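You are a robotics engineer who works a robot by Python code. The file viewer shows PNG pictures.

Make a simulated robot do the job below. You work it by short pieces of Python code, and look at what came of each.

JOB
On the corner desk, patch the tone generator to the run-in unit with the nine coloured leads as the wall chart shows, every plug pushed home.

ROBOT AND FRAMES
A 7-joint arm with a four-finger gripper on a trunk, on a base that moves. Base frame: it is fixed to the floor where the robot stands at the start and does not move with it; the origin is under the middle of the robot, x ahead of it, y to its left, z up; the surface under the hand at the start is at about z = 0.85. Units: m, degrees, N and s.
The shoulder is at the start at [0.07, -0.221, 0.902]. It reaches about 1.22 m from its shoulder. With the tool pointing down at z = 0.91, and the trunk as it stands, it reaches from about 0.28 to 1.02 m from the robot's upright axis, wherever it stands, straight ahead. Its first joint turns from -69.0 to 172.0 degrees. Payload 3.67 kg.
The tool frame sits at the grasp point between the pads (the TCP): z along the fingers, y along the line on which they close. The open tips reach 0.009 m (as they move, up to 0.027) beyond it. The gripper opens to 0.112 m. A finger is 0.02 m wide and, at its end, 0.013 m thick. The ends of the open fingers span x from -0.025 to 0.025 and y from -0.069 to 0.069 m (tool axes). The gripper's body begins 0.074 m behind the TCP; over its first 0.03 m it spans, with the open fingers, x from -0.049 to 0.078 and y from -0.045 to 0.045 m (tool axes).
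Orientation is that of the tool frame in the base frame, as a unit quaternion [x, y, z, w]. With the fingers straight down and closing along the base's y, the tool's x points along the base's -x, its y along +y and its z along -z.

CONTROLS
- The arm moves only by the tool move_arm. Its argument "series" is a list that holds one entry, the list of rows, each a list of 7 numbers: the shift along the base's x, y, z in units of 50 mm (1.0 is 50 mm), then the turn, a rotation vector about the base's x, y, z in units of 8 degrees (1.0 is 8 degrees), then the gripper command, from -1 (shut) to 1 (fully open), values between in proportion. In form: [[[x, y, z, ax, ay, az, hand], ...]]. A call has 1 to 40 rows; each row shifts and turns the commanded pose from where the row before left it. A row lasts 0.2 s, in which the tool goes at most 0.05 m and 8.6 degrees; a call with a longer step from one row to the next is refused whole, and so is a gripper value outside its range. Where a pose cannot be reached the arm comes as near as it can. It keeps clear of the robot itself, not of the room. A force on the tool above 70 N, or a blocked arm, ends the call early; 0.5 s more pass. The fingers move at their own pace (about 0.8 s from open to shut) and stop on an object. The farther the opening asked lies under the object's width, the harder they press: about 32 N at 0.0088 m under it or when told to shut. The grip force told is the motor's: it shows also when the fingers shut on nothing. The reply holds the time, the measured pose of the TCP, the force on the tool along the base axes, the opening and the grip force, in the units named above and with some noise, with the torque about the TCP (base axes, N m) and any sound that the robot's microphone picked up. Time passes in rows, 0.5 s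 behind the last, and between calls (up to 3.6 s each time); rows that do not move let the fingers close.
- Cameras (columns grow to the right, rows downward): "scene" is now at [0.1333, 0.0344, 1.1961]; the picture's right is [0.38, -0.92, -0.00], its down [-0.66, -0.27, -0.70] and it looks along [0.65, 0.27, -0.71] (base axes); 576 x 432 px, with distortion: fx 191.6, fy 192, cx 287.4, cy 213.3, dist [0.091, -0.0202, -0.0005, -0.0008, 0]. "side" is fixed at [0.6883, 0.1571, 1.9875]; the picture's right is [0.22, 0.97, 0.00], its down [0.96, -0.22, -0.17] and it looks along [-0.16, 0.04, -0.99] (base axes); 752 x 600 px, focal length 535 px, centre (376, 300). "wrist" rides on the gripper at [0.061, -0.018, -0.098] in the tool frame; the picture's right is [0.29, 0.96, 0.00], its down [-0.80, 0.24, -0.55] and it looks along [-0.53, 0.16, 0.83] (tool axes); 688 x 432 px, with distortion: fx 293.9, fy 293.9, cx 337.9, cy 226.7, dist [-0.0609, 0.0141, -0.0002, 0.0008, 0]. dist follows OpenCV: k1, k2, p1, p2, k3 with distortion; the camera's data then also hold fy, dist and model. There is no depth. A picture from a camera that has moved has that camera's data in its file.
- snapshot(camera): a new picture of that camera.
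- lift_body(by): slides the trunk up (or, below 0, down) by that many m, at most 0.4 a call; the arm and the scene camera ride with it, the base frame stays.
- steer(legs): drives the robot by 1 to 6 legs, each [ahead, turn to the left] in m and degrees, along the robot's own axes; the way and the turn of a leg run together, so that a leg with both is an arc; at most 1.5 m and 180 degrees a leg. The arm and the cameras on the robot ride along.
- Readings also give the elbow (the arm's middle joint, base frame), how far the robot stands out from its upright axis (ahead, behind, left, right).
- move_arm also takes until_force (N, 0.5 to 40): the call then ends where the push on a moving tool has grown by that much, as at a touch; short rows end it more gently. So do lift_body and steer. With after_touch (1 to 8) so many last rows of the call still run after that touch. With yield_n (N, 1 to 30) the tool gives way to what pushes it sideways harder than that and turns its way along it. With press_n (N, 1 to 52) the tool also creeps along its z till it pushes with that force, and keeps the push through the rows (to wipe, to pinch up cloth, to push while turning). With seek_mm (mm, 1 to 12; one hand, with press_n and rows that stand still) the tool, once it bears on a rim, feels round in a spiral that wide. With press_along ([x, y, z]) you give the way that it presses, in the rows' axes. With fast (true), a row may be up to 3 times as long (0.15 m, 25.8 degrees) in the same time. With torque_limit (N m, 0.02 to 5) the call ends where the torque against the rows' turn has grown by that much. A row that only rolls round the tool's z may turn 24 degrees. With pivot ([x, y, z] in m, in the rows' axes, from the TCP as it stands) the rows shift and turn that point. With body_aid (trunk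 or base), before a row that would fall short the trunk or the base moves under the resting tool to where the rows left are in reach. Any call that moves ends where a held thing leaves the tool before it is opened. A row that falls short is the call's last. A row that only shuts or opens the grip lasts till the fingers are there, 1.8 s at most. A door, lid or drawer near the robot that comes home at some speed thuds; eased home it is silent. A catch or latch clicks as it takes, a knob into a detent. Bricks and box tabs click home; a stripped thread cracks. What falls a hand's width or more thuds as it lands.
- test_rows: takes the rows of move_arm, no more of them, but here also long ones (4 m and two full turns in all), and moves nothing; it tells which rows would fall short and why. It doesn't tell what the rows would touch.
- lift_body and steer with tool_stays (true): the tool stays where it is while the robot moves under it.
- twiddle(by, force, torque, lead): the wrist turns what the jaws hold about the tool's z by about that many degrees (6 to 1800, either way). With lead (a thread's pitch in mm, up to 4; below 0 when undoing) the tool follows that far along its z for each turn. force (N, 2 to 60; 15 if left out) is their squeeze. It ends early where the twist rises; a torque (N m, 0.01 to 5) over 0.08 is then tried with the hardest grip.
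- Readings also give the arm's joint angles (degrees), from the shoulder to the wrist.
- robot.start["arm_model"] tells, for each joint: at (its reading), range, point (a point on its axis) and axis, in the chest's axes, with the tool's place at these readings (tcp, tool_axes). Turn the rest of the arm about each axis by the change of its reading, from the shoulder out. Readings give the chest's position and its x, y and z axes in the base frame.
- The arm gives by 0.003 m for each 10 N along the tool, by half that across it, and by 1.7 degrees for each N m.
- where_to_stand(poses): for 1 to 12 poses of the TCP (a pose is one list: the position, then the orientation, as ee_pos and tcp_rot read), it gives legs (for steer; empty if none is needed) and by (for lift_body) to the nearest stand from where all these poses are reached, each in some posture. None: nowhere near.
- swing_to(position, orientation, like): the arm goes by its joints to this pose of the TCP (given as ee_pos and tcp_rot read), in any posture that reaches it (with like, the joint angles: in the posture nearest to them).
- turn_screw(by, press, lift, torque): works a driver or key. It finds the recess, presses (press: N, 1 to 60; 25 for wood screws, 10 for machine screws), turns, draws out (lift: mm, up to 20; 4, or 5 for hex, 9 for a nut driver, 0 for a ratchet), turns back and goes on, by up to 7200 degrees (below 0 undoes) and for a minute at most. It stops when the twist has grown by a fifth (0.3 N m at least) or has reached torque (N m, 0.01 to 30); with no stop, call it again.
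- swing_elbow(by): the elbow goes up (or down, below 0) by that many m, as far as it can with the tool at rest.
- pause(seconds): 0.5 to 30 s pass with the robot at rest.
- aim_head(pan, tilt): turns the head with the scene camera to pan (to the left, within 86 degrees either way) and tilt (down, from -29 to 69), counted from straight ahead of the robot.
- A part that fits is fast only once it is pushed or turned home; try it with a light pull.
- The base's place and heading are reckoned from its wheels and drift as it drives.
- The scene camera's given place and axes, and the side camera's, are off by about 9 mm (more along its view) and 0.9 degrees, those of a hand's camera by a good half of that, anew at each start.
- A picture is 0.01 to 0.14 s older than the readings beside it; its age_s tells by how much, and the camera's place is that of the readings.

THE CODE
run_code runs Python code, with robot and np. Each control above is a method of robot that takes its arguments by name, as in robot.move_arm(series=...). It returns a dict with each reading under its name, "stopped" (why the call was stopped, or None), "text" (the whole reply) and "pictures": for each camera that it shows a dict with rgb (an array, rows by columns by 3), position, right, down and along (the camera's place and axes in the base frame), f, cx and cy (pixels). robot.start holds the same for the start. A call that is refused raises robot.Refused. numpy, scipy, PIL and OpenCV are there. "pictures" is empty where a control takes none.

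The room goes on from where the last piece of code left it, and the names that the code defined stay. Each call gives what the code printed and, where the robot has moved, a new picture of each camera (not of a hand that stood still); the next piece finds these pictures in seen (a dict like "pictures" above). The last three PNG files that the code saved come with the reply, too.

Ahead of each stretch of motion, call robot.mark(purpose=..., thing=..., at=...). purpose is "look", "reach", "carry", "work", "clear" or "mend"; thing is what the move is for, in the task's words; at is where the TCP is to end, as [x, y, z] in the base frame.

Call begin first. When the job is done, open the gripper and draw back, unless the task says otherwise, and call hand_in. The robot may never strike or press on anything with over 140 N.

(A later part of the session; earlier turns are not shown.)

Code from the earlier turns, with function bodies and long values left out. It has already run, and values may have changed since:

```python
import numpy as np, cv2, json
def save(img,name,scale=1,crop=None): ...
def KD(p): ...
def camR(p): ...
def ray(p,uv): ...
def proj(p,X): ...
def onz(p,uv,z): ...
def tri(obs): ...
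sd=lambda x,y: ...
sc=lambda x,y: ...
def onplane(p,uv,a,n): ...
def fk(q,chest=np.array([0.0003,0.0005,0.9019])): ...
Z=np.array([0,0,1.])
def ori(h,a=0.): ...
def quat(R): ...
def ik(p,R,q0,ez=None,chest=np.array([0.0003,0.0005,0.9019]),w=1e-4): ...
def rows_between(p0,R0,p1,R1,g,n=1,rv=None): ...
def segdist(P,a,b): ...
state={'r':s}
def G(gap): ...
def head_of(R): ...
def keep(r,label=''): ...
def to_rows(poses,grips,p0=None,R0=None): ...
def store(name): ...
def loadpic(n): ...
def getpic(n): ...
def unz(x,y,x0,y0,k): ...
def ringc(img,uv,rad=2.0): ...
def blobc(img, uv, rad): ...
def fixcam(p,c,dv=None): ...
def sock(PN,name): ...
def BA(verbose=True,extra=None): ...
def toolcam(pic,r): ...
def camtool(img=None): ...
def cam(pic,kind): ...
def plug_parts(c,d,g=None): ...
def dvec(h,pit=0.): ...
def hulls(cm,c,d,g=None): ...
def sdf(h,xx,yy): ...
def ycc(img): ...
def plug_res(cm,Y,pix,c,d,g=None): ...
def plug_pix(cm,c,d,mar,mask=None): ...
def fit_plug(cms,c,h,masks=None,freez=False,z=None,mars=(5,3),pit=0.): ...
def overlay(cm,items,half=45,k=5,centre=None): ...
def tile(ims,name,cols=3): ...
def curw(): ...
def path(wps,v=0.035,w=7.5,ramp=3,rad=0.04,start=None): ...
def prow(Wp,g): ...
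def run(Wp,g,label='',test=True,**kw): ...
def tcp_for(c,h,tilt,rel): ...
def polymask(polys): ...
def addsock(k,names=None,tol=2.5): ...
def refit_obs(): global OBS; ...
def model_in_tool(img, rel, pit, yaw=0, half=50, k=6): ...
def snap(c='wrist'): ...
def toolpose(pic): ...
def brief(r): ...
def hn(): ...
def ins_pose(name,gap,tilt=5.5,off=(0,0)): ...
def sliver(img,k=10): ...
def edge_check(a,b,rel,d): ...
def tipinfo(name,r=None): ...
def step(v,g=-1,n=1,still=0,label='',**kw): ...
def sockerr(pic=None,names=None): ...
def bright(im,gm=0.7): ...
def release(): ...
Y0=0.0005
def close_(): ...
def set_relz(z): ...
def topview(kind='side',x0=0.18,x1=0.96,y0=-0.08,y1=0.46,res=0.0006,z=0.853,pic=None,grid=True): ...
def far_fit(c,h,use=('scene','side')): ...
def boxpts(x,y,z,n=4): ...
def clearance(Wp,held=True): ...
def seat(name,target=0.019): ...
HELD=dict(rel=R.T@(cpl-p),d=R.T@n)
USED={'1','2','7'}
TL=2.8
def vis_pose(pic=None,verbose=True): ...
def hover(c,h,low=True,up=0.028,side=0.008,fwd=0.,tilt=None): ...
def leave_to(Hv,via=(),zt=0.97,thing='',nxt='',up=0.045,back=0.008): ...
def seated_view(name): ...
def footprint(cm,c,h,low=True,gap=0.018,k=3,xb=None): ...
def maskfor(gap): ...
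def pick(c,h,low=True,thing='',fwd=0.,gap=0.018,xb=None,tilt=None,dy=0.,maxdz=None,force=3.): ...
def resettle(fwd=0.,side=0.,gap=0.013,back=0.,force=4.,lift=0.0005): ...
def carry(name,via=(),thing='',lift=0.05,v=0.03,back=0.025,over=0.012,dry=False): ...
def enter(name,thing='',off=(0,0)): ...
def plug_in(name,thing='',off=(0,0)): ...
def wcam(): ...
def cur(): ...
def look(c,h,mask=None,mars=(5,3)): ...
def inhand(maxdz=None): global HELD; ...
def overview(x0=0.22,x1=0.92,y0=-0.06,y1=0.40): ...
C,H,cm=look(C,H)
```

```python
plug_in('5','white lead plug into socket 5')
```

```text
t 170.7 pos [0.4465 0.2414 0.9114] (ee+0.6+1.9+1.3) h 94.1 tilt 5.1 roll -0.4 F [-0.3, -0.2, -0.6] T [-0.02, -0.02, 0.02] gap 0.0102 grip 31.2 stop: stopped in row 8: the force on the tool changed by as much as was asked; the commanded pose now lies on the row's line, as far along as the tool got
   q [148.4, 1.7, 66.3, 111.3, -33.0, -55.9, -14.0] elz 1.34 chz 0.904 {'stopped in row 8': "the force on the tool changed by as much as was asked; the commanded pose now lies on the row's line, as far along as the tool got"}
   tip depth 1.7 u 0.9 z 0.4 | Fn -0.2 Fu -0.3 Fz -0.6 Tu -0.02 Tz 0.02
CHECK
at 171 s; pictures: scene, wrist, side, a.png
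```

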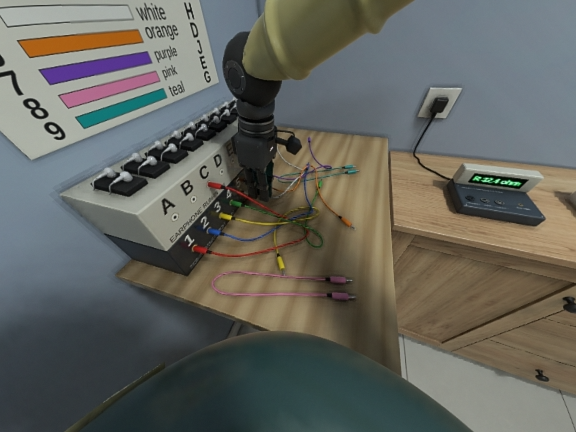

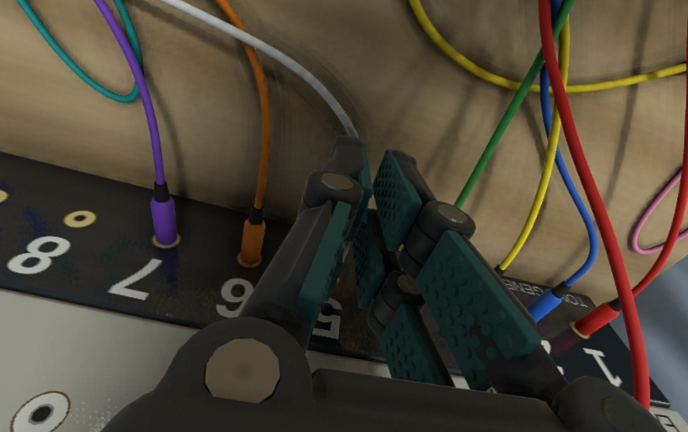

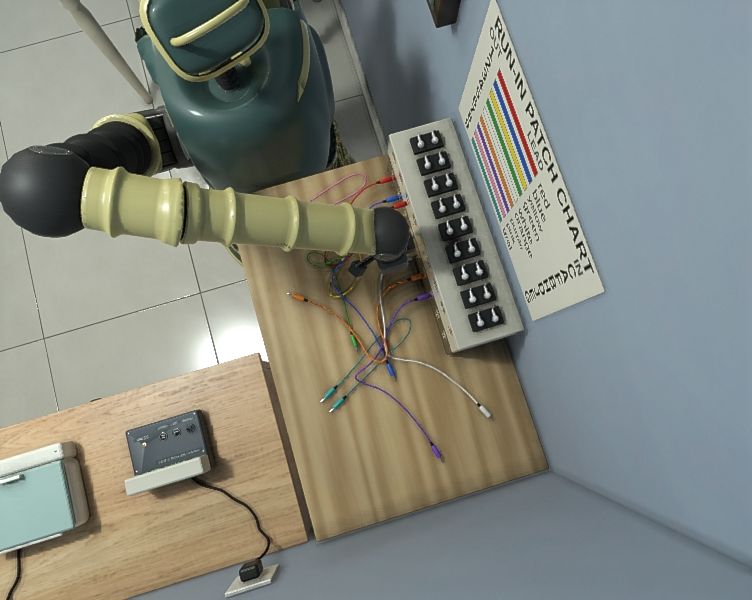

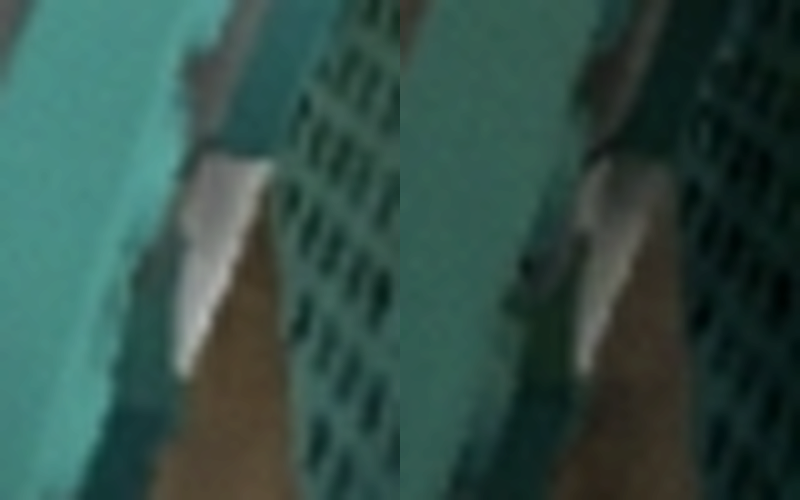

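```python
OFF=(-0.0005,-0.0005)
def enter(name,thing='',off=None,gaps=(0.005,0.0025,0.0008,-0.0008,-0.0025,-0.0045,-0.0068,-0.009)):
    tl=state['tilt'];off=OFF if off is None else off
    W=np.array([ins_pose(name,gp,tl,off) for gp in gaps])
    robot.mark(purpose='work',thing=thing,at=ins_pose(name,-0.014,tl)[:3].tolist())
    r=run(W,-1,'enter',test=False,until_force=6.5);d=tipinfo(name)
    return d>0.005 and r['finger_gap']>0.008
def plug_in(name,thing='',off=None,**kw):
    ok=enter(name,thing,off,**kw) and seat(name,0.0185)
    if ok: USED.add(name)
    tile([state['sl'],sliver(snap()['rgb'])],'a.png');print('HOME' if ok else 'CHECK');return ok
plug_in('5','white lead plug into socket 5',off=(-0.0006,-0.001),gaps=(-0.0005,-0.001,-0.0025,-0.0045,-0.0068,-0.009))
```

```text
t 172.2 pos [0.4452 0.2477 0.9108] (ee-0.6+1.0+1.0) h 94.0 tilt 5.2 roll 0.1 F [3.3, -3.5, 0.7] T [-0.05, -0.06, -0.14] gap 0.0094 grip 31.4 stop: None
   q [148.1, 1.1, 66.5, 110.7, -32.5, -56.0, -13.8] elz 1.34 chz 0.904 {}
   tip depth 8.1 u -0.1 z -0.1 | Fn -3.7 Fu 3.0 Fz 0.7 Tu -0.05 Tz -0.14
   tip depth 8.1 u -0.1 z -0.1 | Fn -3.7 Fu 3.0 Fz 0.7 Tu -0.05 Tz -0.14
t 173.7 pos [0.4446 0.2537 0.9113] (ee-0.5+0.1-0.7) h 94.1 tilt 4.9 roll 0.2 F [0.5, -11.7, 0.7] T [-0.24, -0.03, -0.02] gap 0.0094 grip 32.2 stop: None
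   q [148.0, 0.3, 66.7, 109.8, -32.2, -56.6, -13.9] elz 1.34 chz 0.903 {'mean force': [1.74, -12.04, 0.66], 'heard': 'snap'}
   tip depth 14.0 u -0.3 z 0.1 | Fn -12.1 Fu 0.9 Fz 0.7 Tu -0.24 Tz -0.02
t 174.9 pos [0.4445 0.2531 0.9105] (ee-0.4+0.4-0.4) h 94.1 tilt 5.6 roll 0.0 F [3.2, 0.6, 0.5] T [0.0, -0.09, -0.17] gap 0.0094 grip 31.8 stop: None
   q [148.0, 0.7, 66.6, 110.2, -32.4, -55.8, -13.9] elz 1.34 chz 0.902 {'mean force': [1.88, 2.76, -0.25]}
   tip depth 13.6 u -0.4 z 0.0 | Fn 2.6 Fu 2.1 Fz -0.2 Tu -0.01 Tz -0.17
HOME
at 175 s; pictures: scene, wrist, side, a.png
```

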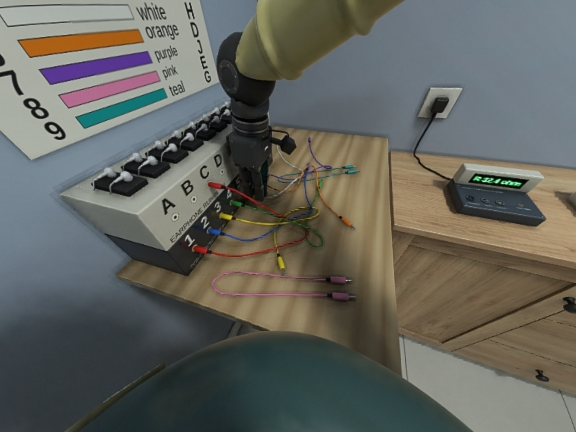

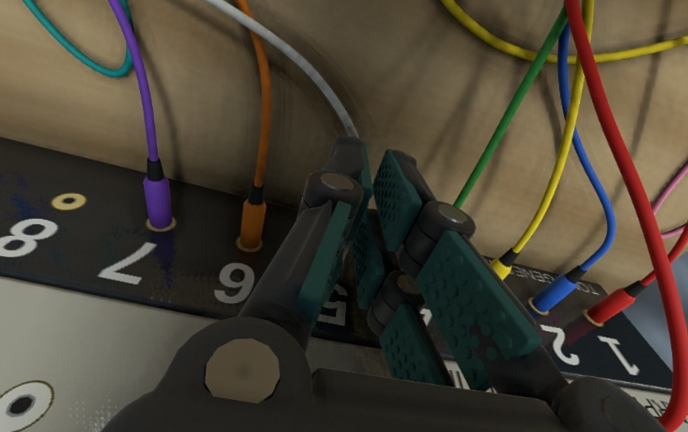

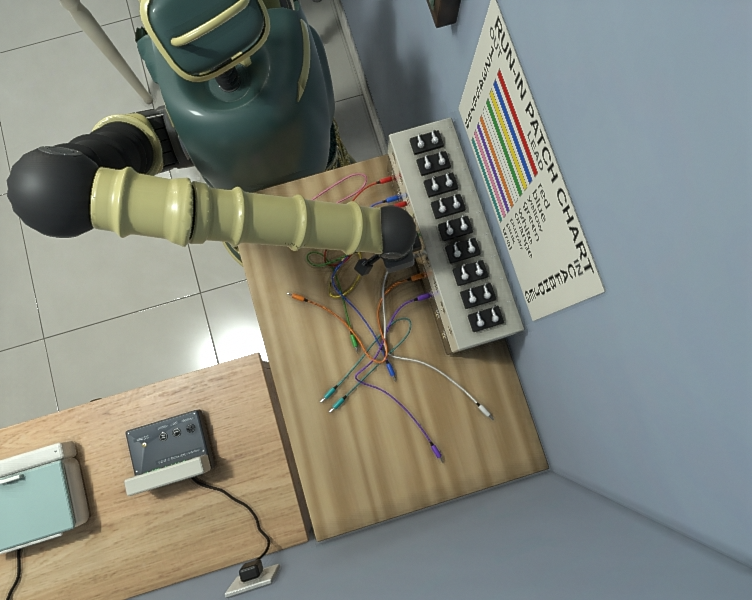

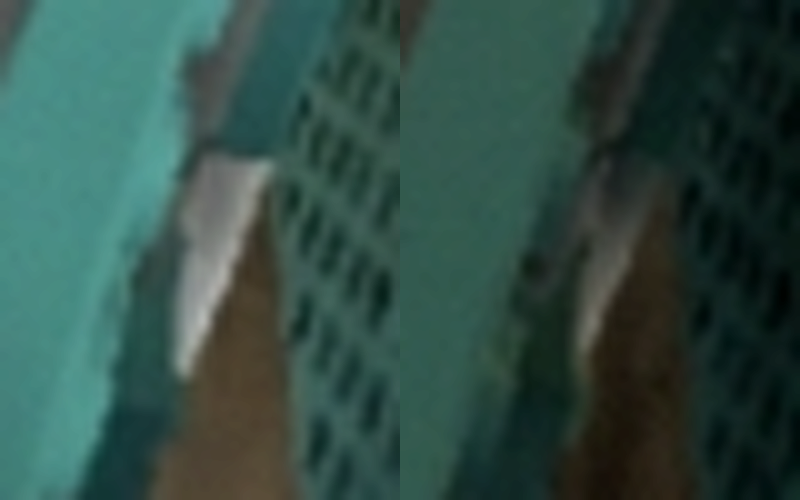

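```python
C,H=far_fit([0.468,0.027],238)
r=leave_to(hover(C,H,False),via=[[0.47,0.17,1.01,120,3],[0.48,0.07,0.99,205,1]],thing='white lead plug in socket 5',nxt='orange lead second plug',up=0.06)
C,H,cm=look(C,H);tile([footprint(cm,C,H,False,k=3),seated_view('5')],'a.png')
```

```text
far fit [0.4688 0.029  0.8553] h 236.8 err 4.7
clear [  3   7  32  52  71  85  95 103 110 117 125 134 140 138 136 134 132 128 125 119 105  74  54  47]
t 175.5 pos [0.4441 0.2523 0.9107] (ee+0.1-0.0+2.0) h 94.1 tilt 5.5 roll 0.0 F [-0.1, -0.2, 0.2] T [0.02, -0.01, 0.02] gap 0.0206 grip 0.1 stop: None
   q [148.1, 0.8, 66.6, 110.4, -32.4, -55.7, -13.9] elz 1.34 chz 0.902 {'mean force': [1.15, 0.58, -0.05]}
t 180.9 pos [0.4738 0.0527 0.9049] (ee+0.3+0.5+0.7) h -122.7 tilt 0.1 roll 0.3 F [0.7, -0.7, -0.2] T [-0.02, -0.01, -0.01] gap 0.0206 grip 0.0 stop: None
   q [119.5, 27.2, 89.5, 123.8, -61.1, -86.8, -141.6] elz 1.14 chz 0.901 {}
plug [0.4686 0.0291 0.8553] h 237.5 err 6.8 moved [-0.1  0.1  0. ] in tool [-0.0226  0.0082  0.0497]
at 181 s; pictures: scene, wrist, side, a.png
```

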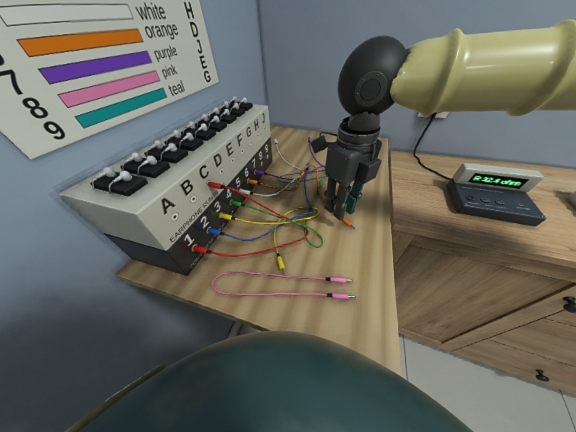

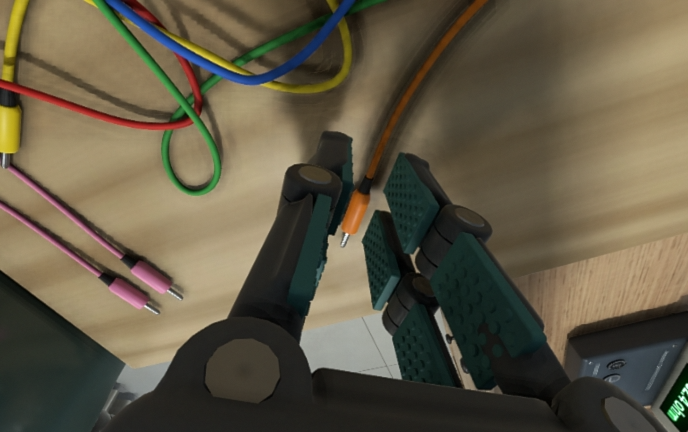

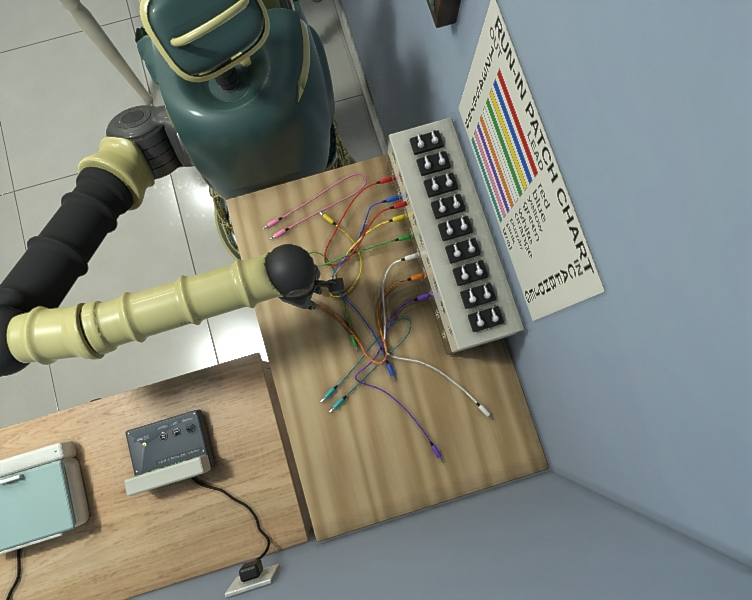

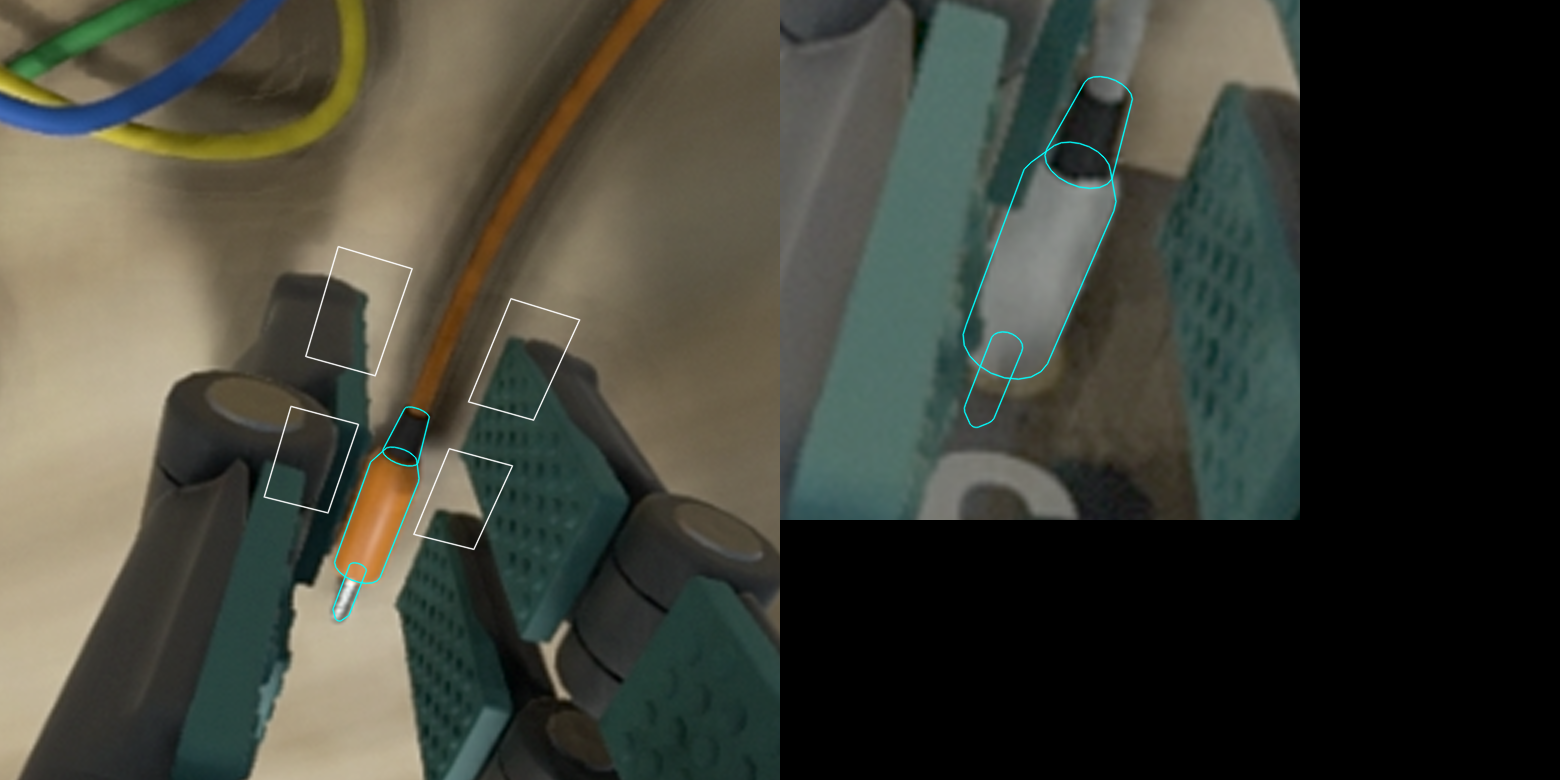

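```python
if pick(C,H,False,'orange lead second plug'):
    r=carry('D',[[0.47,0.12,1.02,160,0],[0.425,0.19,1.02,105,0]],'orange lead second plug to socket D',lift=0.07,over=0.006)
```

```text
t 183.6 pos [0.4797 0.047  0.8761] (ee-0.5+0.2+0.5) h -122.7 tilt -0.1 roll -0.1 F [0.1, -0.1, 1.2] T [0.03, 0.0, -0.01] gap 0.0176 grip 0.0 stop: stopped in row 11: the force on the tool changed by as much as was asked; the commanded pose now lies on the row's line, as far along as the tool got
   q [117.4, 28.0, 88.1, 125.0, -63.9, -85.3, -141.7] elz 1.12 chz 0.902 {'stopped in row 11': "the force on the tool changed by as much as was asked; the commanded pose now lies on the row's line, as far along as the tool got"}
   touch dz -0.4
   in hand [-21.6377   0.1582  20.8125] yaw 0.9 err 5.7 moved [-0.5 -0.3  0. ]
   z by vision 20.8 by touch 21.5
rel [-21.9993   0.5     21.3407]
t 184.4 pos [0.4799 0.0468 0.8759] (ee-0.6+0.1+0.5) h -122.7 tilt -0.1 roll -0.1 F [0.0, -0.4, -0.4] T [-0.01, -0.01, -0.02] gap 0.0097 grip 31.9 stop: None
   q [117.4, 28.1, 88.1, 125.0, -63.9, -85.2, -141.7] elz 1.12 chz 0.902 {'mean force': [-0.18, 0.26, 0.27]}
clear [ 23  37  61  87 100 108 115 122 129 136 143 146 138 130 123 115 104  90  77  64  51  37  18   4   0] tilt 0.0
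t 189.7 pos [0.4015 0.2385 0.9976] (ee+0.4+0.1+0.8) h 93.9 tilt 0.2 roll 0.1 F [0.0, -0.7, -0.2] T [0.0, -0.02, 0.0] gap 0.0097 grip 31.7 stop: None
   q [154.1, 2.6, 71.4, 107.7, -27.2, -68.2, -13.8] elz 1.37 chz 0.902 {}
   vis: cam->true [ 1.4 -1.4  0.7] ee->true [ 0.7 -1.6 -0.9] [('8', [-0.1, -0.1]), ('9', [-0.1, -0.1]), ('F', [0.0, -0.1]), ('G', [0.1, 0.1])]
   tip depth -8.2 u 1.7 z 0.5 | Fn -0.7 Fu -0.1 Fz -0.2 Tu -0.00 Tz 0.00
at 190 s; pictures: scene, wrist, side, a.png
```

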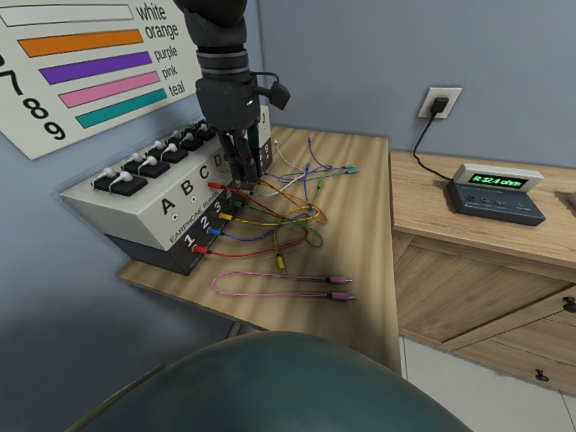

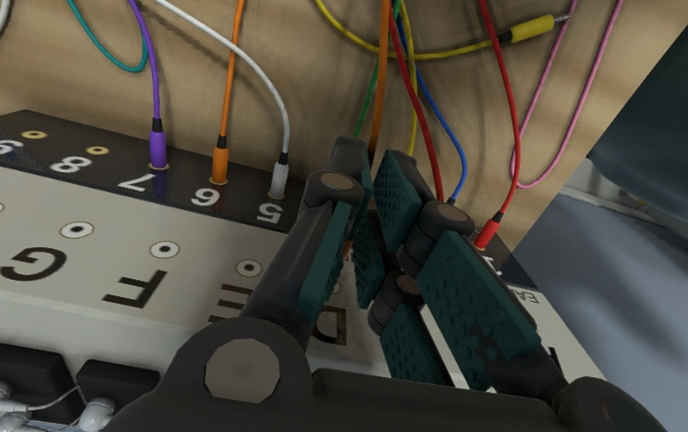

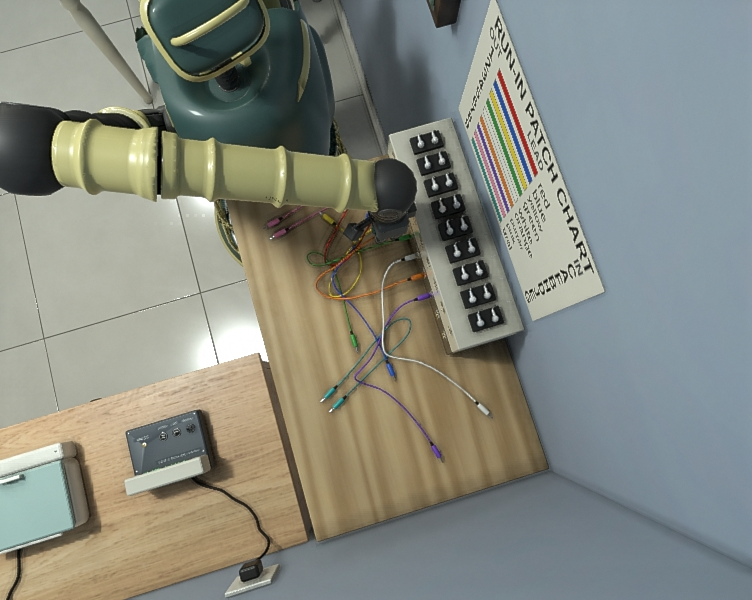

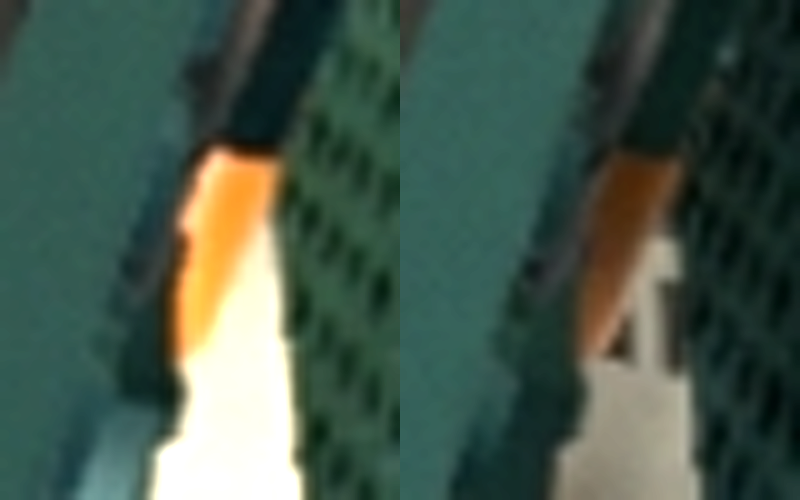

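```python
OFF=(-0.0004,-0.0005)
plug_in('D','orange lead second plug into socket D')
overview()
```

```text
t 191.7 pos [0.3994 0.2528 0.9964] (ee+0.8+0.0-0.4) h 94.1 tilt -0.3 roll -0.2 F [3.1, -4.0, 1.1] T [-0.06, -0.09, -0.08] gap 0.0097 grip 31.7 stop: None
   q [154.2, 0.7, 71.8, 106.2, -26.8, -68.4, -13.6] elz 1.36 chz 0.903 {}
   tip depth 7.6 u -0.5 z -1.0 | Fn -4.2 Fu 2.8 Fz 1.1 Tu -0.07 Tz -0.08
   tip depth 7.6 u -0.5 z -1.0 | Fn -4.2 Fu 2.8 Fz 1.1 Tu -0.07 Tz -0.08
t 193.1 pos [0.3991 0.2596 0.9965] (ee+0.1+0.7+1.1) h 94.3 tilt -0.6 roll -0.1 F [0.8, -11.7, 1.0] T [-0.25, -0.02, 0.0] gap 0.0097 grip 31.7 stop: None
   q [154.1, -0.2, 71.9, 105.3, -26.6, -68.9, -13.7] elz 1.37 chz 0.903 {'mean force': [1.42, -13.12, 0.24], 'heard': 'snap'}
   tip depth 14.3 u -0.4 z -1.1 | Fn -13.2 Fu 0.5 Fz 0.2 Tu -0.25 Tz 0.00
t 194.2 pos [0.399  0.2595 0.9962] (ee+0.1+0.6+1.0) h 94.2 tilt -0.2 roll -0.2 F [2.7, 4.6, -1.6] T [0.01, -0.06, -0.09] gap 0.0097 grip 31.7 stop: None
   q [154.2, 0.2, 71.9, 105.7, -26.6, -68.3, -13.6] elz 1.37 chz 0.903 {'mean force': [2.51, 3.37, -2.17]}
   tip depth 14.3 u -0.5 z -1.1 | Fn 3.2 Fu 2.7 Fz -2.2 Tu 0.01 Tz -0.09
HOME
at 194 s; pictures: scene, wrist, side, a.png, b.png, c.png
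```

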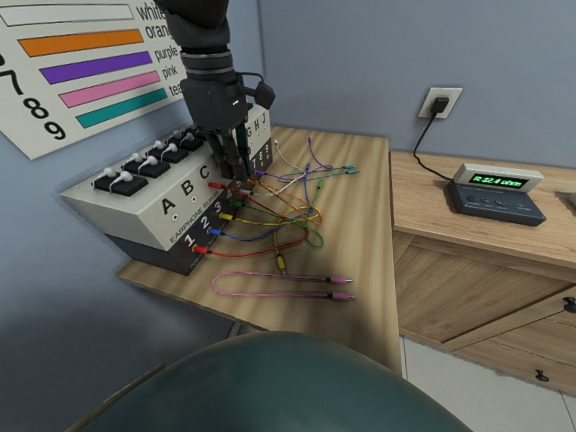

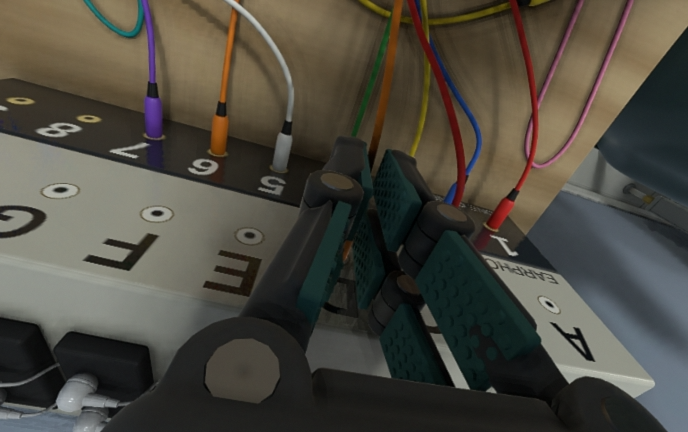

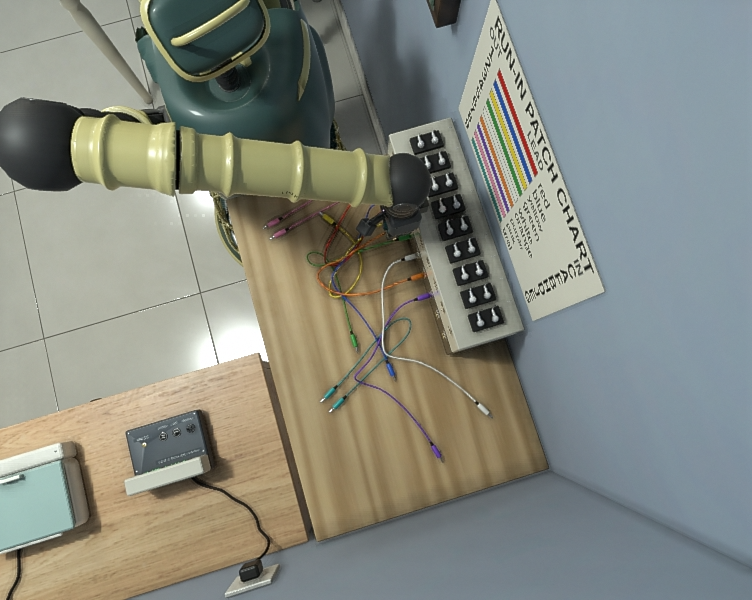

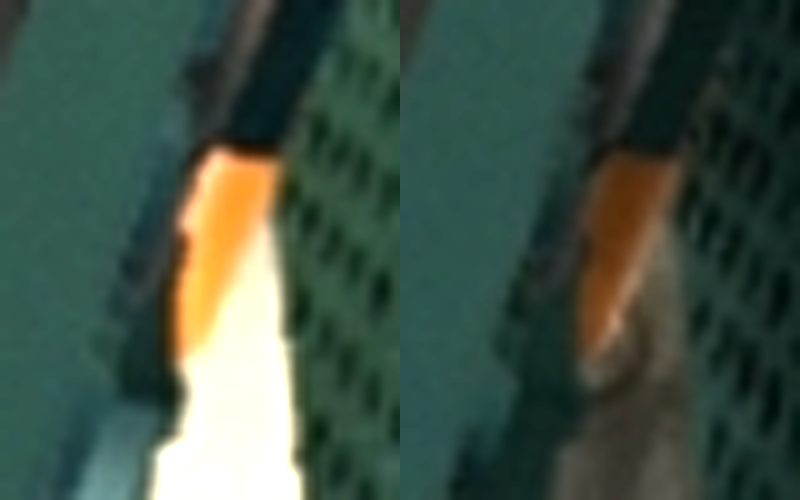

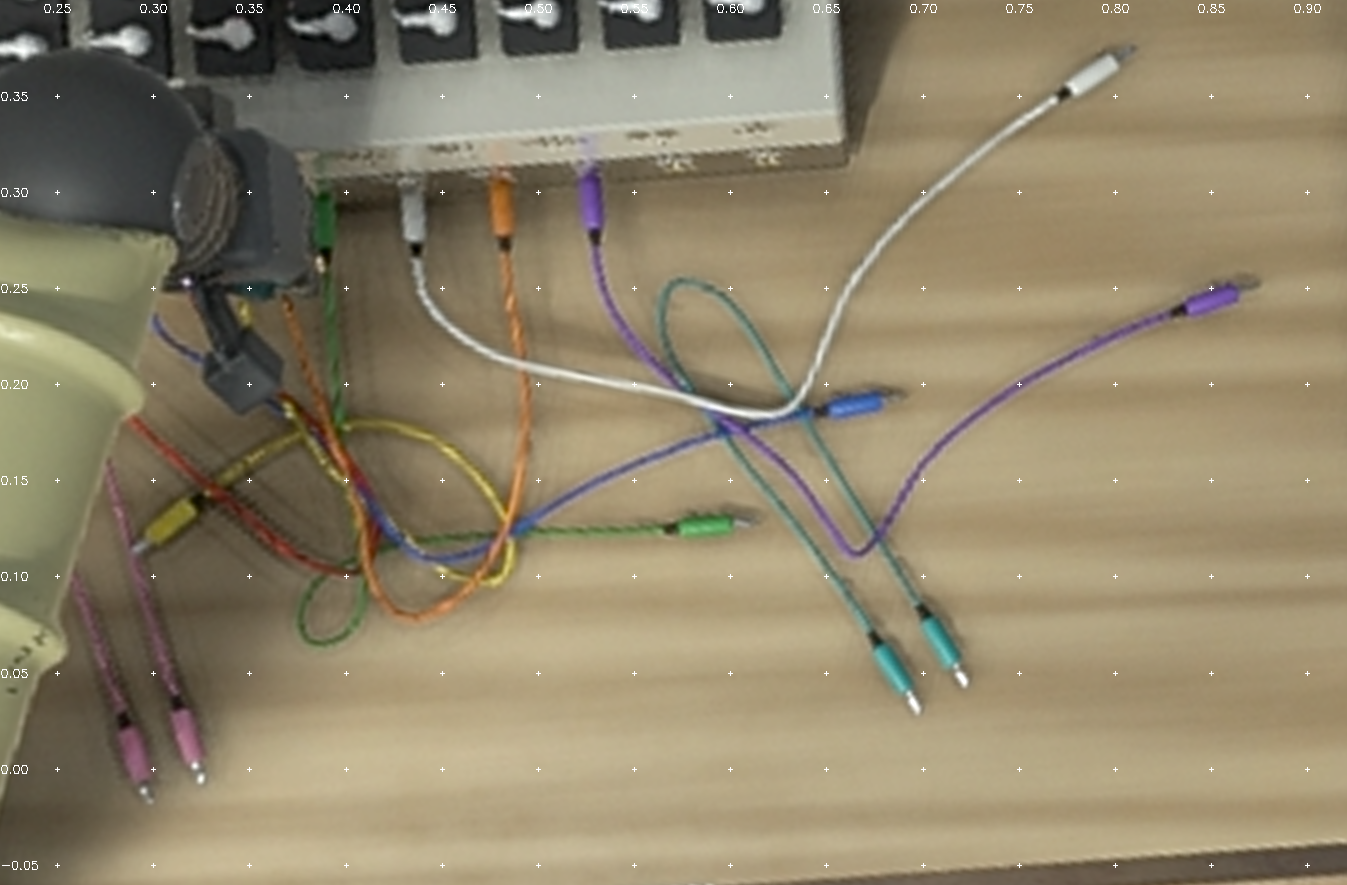

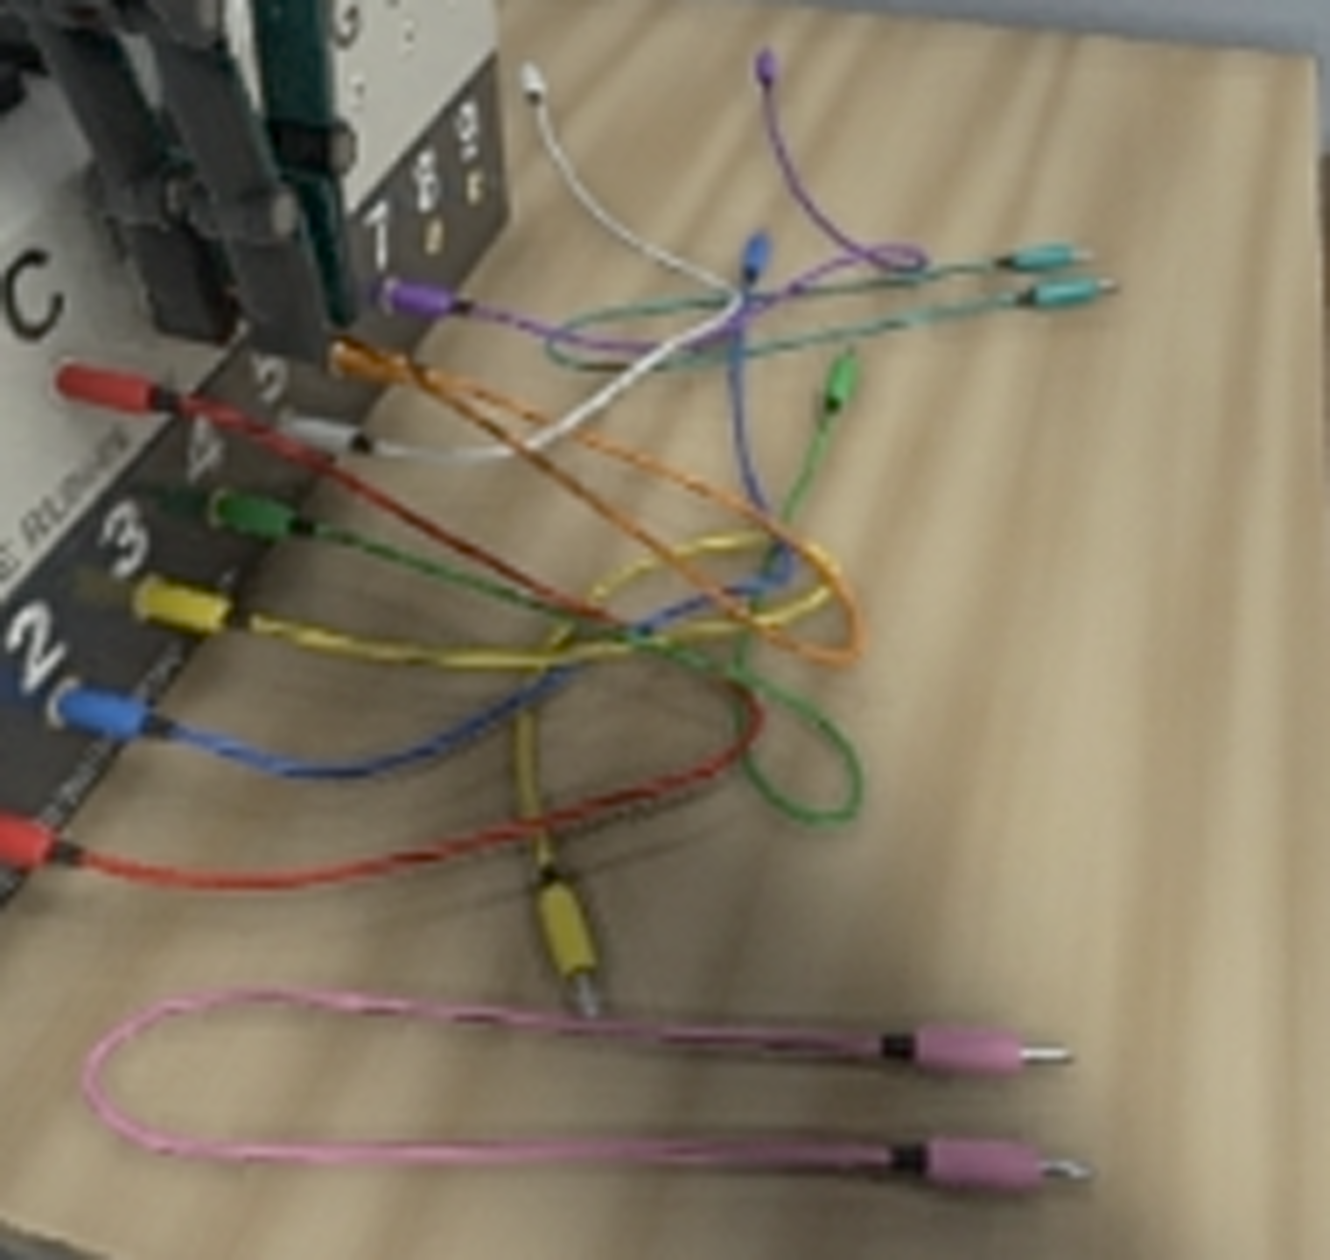

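```python
C,H=far_fit([0.309,0.128],217,('scene',))
r=leave_to(hover(C,H,False,fwd=0.024,up=0.034),via=[[0.37,0.17,1.045,130,0],[0.315,0.125,1.02,200,0]],zt=0.985,thing='orange lead plug in socket D',nxt='yellow lead second plug',up=0.04)
C,H,cm=look(C,H);tile([footprint(cm,C,H,False,k=3),seated_view('D')],'a.png')
```

```text
far fit [0.3105 0.1283 0.8553] h 219.7 err 2.6
clear [  9  15  29  43  57  68  78  86  93 100 106 112 116 121 121 118 108  93  68  57  57  53]
t 195.4 pos [0.3993 0.2593 0.996 ] (ee+0.1+0.7+1.1) h 94.3 tilt -0.1 roll -0.1 F [0.3, 0.7, 0.0] T [-0.01, 0.01, -0.01] gap 0.0202 grip 0.1 stop: None
   q [154.0, 0.2, 71.9, 105.7, -26.7, -68.3, -13.8] elz 1.36 chz 0.903 {'mean force': [0.09, -0.02, 0.13]}
t 200.2 pos [0.3027 0.1317 0.9119] (ee-0.1-0.1+0.1) h -140.3 tilt 0.1 roll 0.3 F [0.4, 0.5, -0.1] T [-0.02, -0.02, 0.01] gap 0.0202 grip 0.2 stop: None
   q [126.3, 13.4, 96.6, 131.0, -53.3, -78.5, -103.8] elz 1.21 chz 0.902 {}
plug [0.3106 0.1288 0.8553] h 219.7 err 7.6 moved [0.1 0.6 0. ] in tool [0.0044 0.007  0.0567]
at 200 s; pictures: scene, wrist, side, a.png
```

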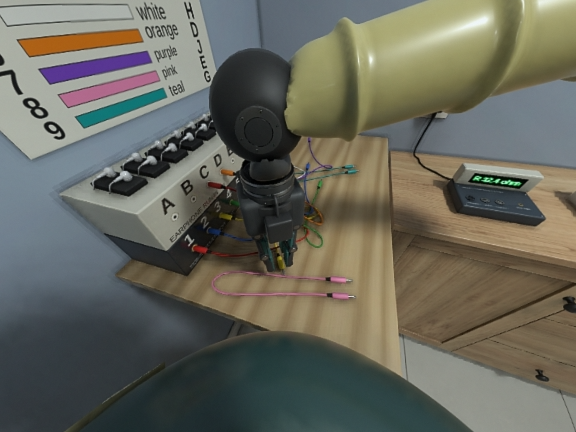

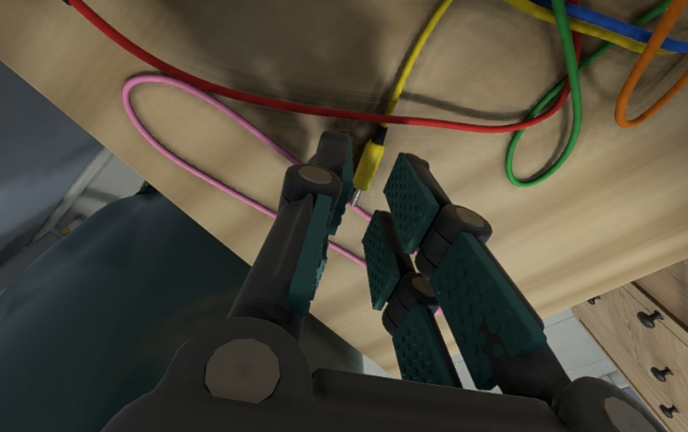

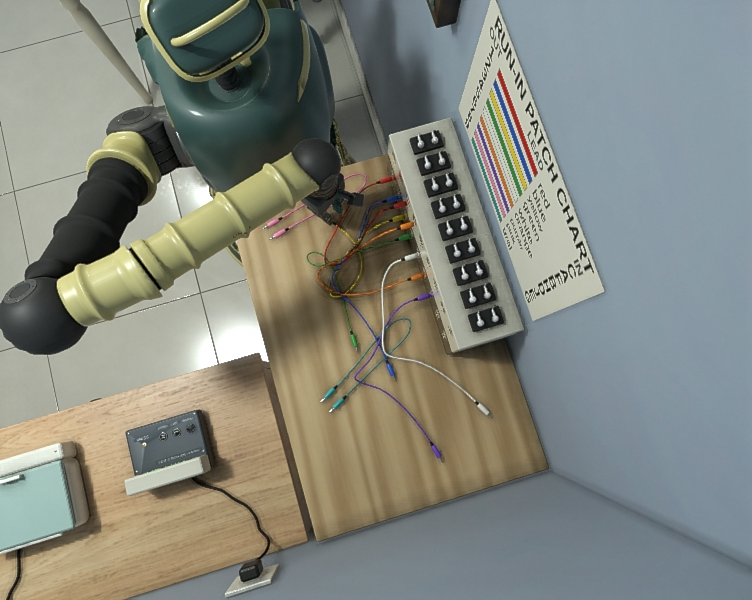

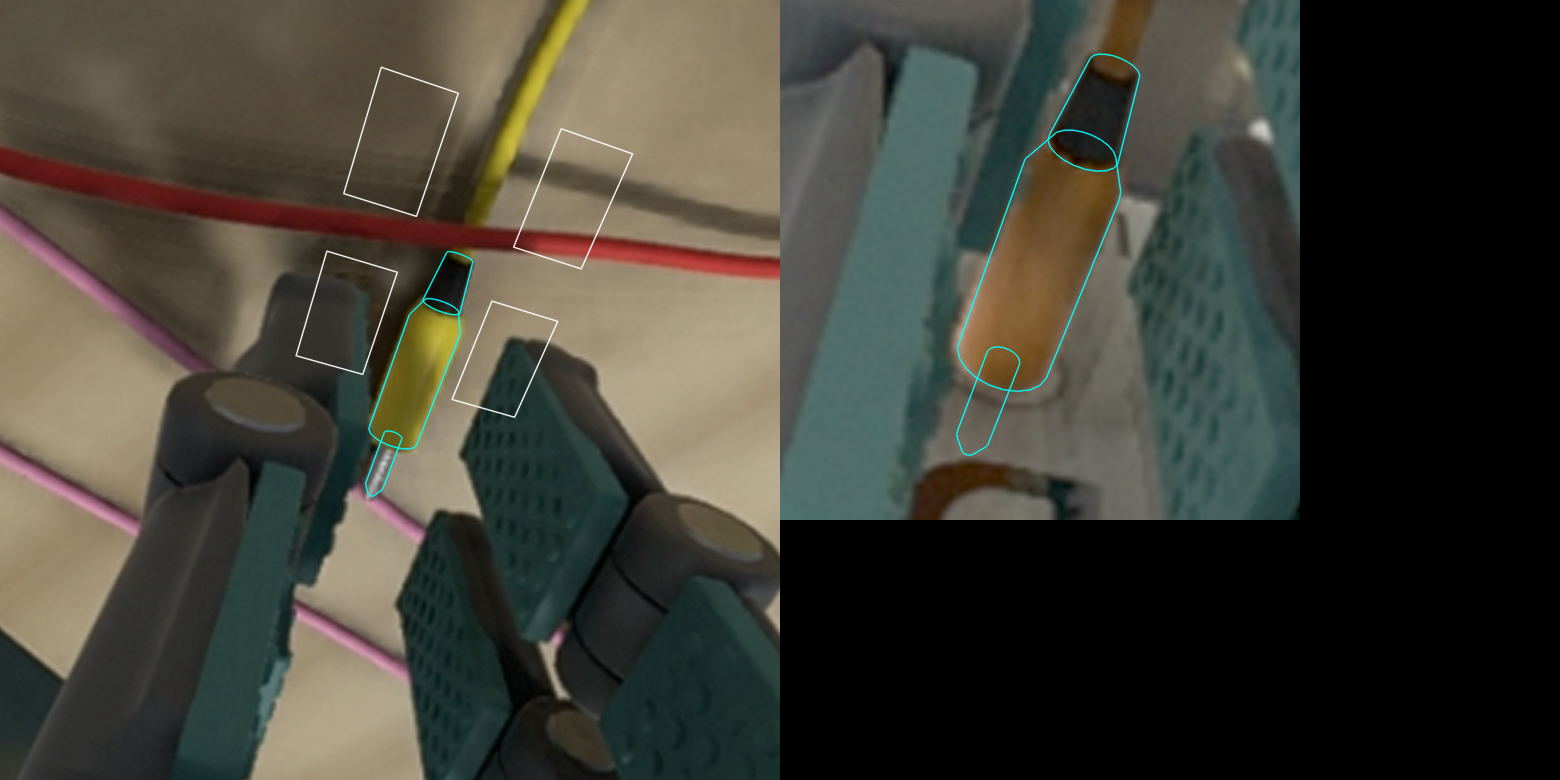

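```python
def pick(c,h,low=True,thing='',slide=0.,gap=0.018,xb=None,tilt=None,dy=0.,maxdz=None,force=3.,zs=0.006):
    tilt=(TL if low else 0.) if tilt is None else tilt;xb=(-0.029 if low else -0.022) if xb is None else xb
    g=tcp_for(c,h,tilt,[xb,Y0+dy,0.025]);zt=0.8765+0.00042*abs(tilt);g[2]=zt;f=dvec(h)
    wp=[np.r_[g+f*slide+Z*0.014,h,tilt]]+([np.r_[g+f*slide+Z*zs,h,tilt],np.r_[g+Z*min(zs,0.004),h,tilt]] if slide else [])+[np.r_[g+Z*0.002,h,tilt]]
    W1=path(wp,v=0.005,ramp=1,rad=0.004)
    W2=np.array([np.r_[g+Z*(0.002-0.0007*(i+1)),h,tilt] for i in range(11)])
    rows=prow(np.vstack([W1,W2]),G(gap))
    robot.mark(purpose='reach',thing=thing,at=g.tolist())
    r=keep(robot.move_arm(series=[rows],until_force=force),'touch');state['h']=h
    state['pk']=dict(c=c,h=h,zt=zt,tilt=tilt,low=low,gap=gap)
    return inhand(maxdz)
print(pick(C,H,False,'yellow lead second plug',slide=0.026,gap=0.019,zs=0.007))
```

```text
t 204.3 pos [0.3276 0.1435 0.8774] (ee-0.5+0.6-0.1) h -140.3 tilt -0.0 roll -0.2 F [0.1, 0.5, 0.7] T [0.0, 0.01, 0.04] gap 0.0188 grip 0.1 stop: stopped in row 18: the force on the tool changed by as much as was asked; the commanded pose now lies on the row's line, as far along as the tool got
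   q [123.8, 12.4, 92.6, 130.3, -58.0, -76.4, -104.7] elz 1.19 chz 0.902 {'stopped in row 18': "the force on the tool changed by as much as was asked; the commanded pose now lies on the row's line, as far along as the tool got"}
   touch dz 0.9
   in hand [-24.5031  -0.2241  22.1252] yaw 9.4 err 8.1 moved [-2.  -0.7  0. ]
   z by vision 22.1 by touch 21.5
rel [-24.3174   0.5     21.8605]
t 204.8 pos [0.3281 0.1443 0.8762] (ee+0.2-0.0+0.3) h -140.4 tilt -0.1 roll -0.2 F [-0.1, 0.3, 0.8] T [0.0, 0.0, -0.01] gap 0.0095 grip 31.8 stop: None
   q [123.8, 12.3, 92.6, 130.2, -58.0, -76.4, -104.7] elz 1.19 chz 0.902 {'mean force': [-0.12, 0.07, 0.57]}
True
at 205 s; pictures: scene, wrist, side, a.png
```

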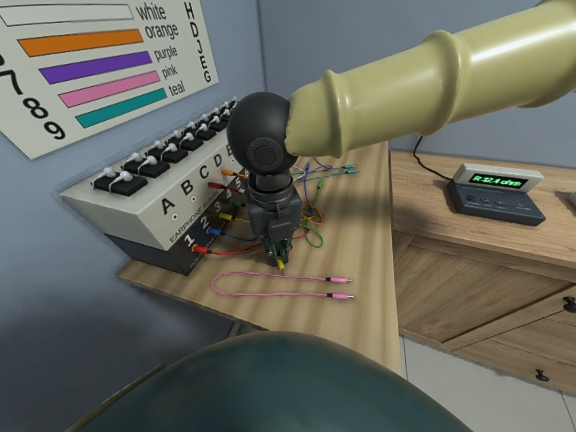

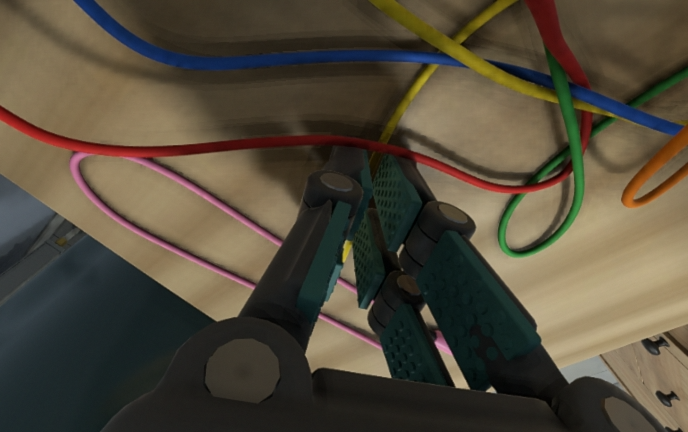

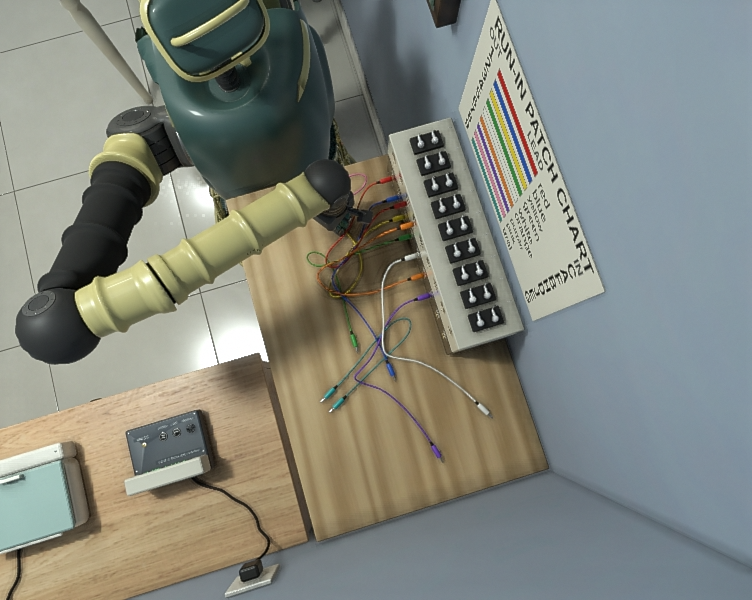

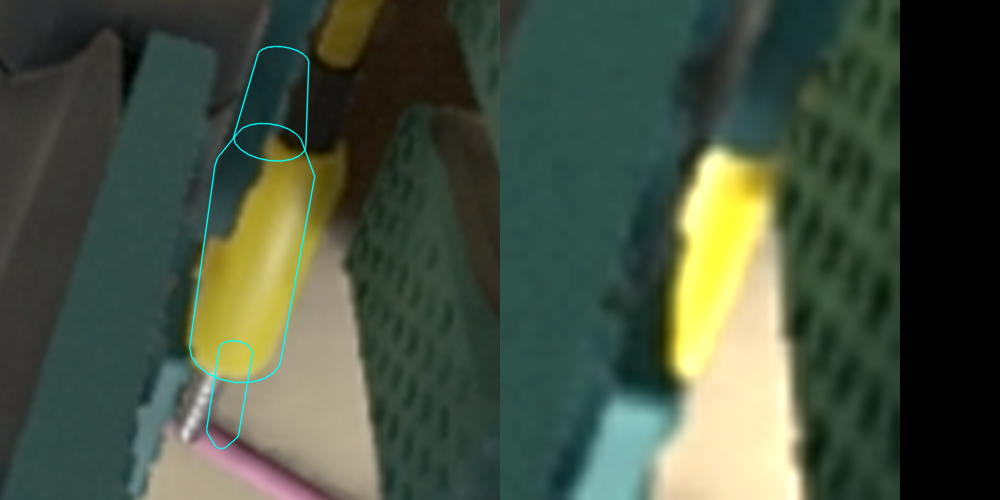

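```python
HELD['rel']=np.array([-0.0236,Y0,0.0215])
c0=curw();E=np.array([0.47,0.06,1.0,150,0])
robot.mark(purpose='carry',thing='yellow lead second plug to socket F',at=E[:3].tolist())
r=run(path([c0+[-0.006,-0.01,0.025,0,0],[0.34,0.06,0.92,222,0],[0.41,0.03,0.96,200,0],E],v=0.025,rad=0.04),-1,'sweep')
tile([state['sl'],sliver(snap()['rgb'])],'a.png');overview()
```

```text
t 208.6 pos [0.4684 0.0594 0.9999] (ee-0.4+0.3+0.5) h 150.4 tilt -0.2 roll -0.3 F [-0.1, 0.1, -0.1] T [0.02, 0.03, 0.01] gap 0.0095 grip 31.8 stop: None
   q [136.7, 26.0, 81.6, 117.5, -47.2, -83.5, -64.5] elz 1.25 chz 0.903 {}
at 209 s; pictures: scene, wrist, side, a.png, b.png, c.png
```

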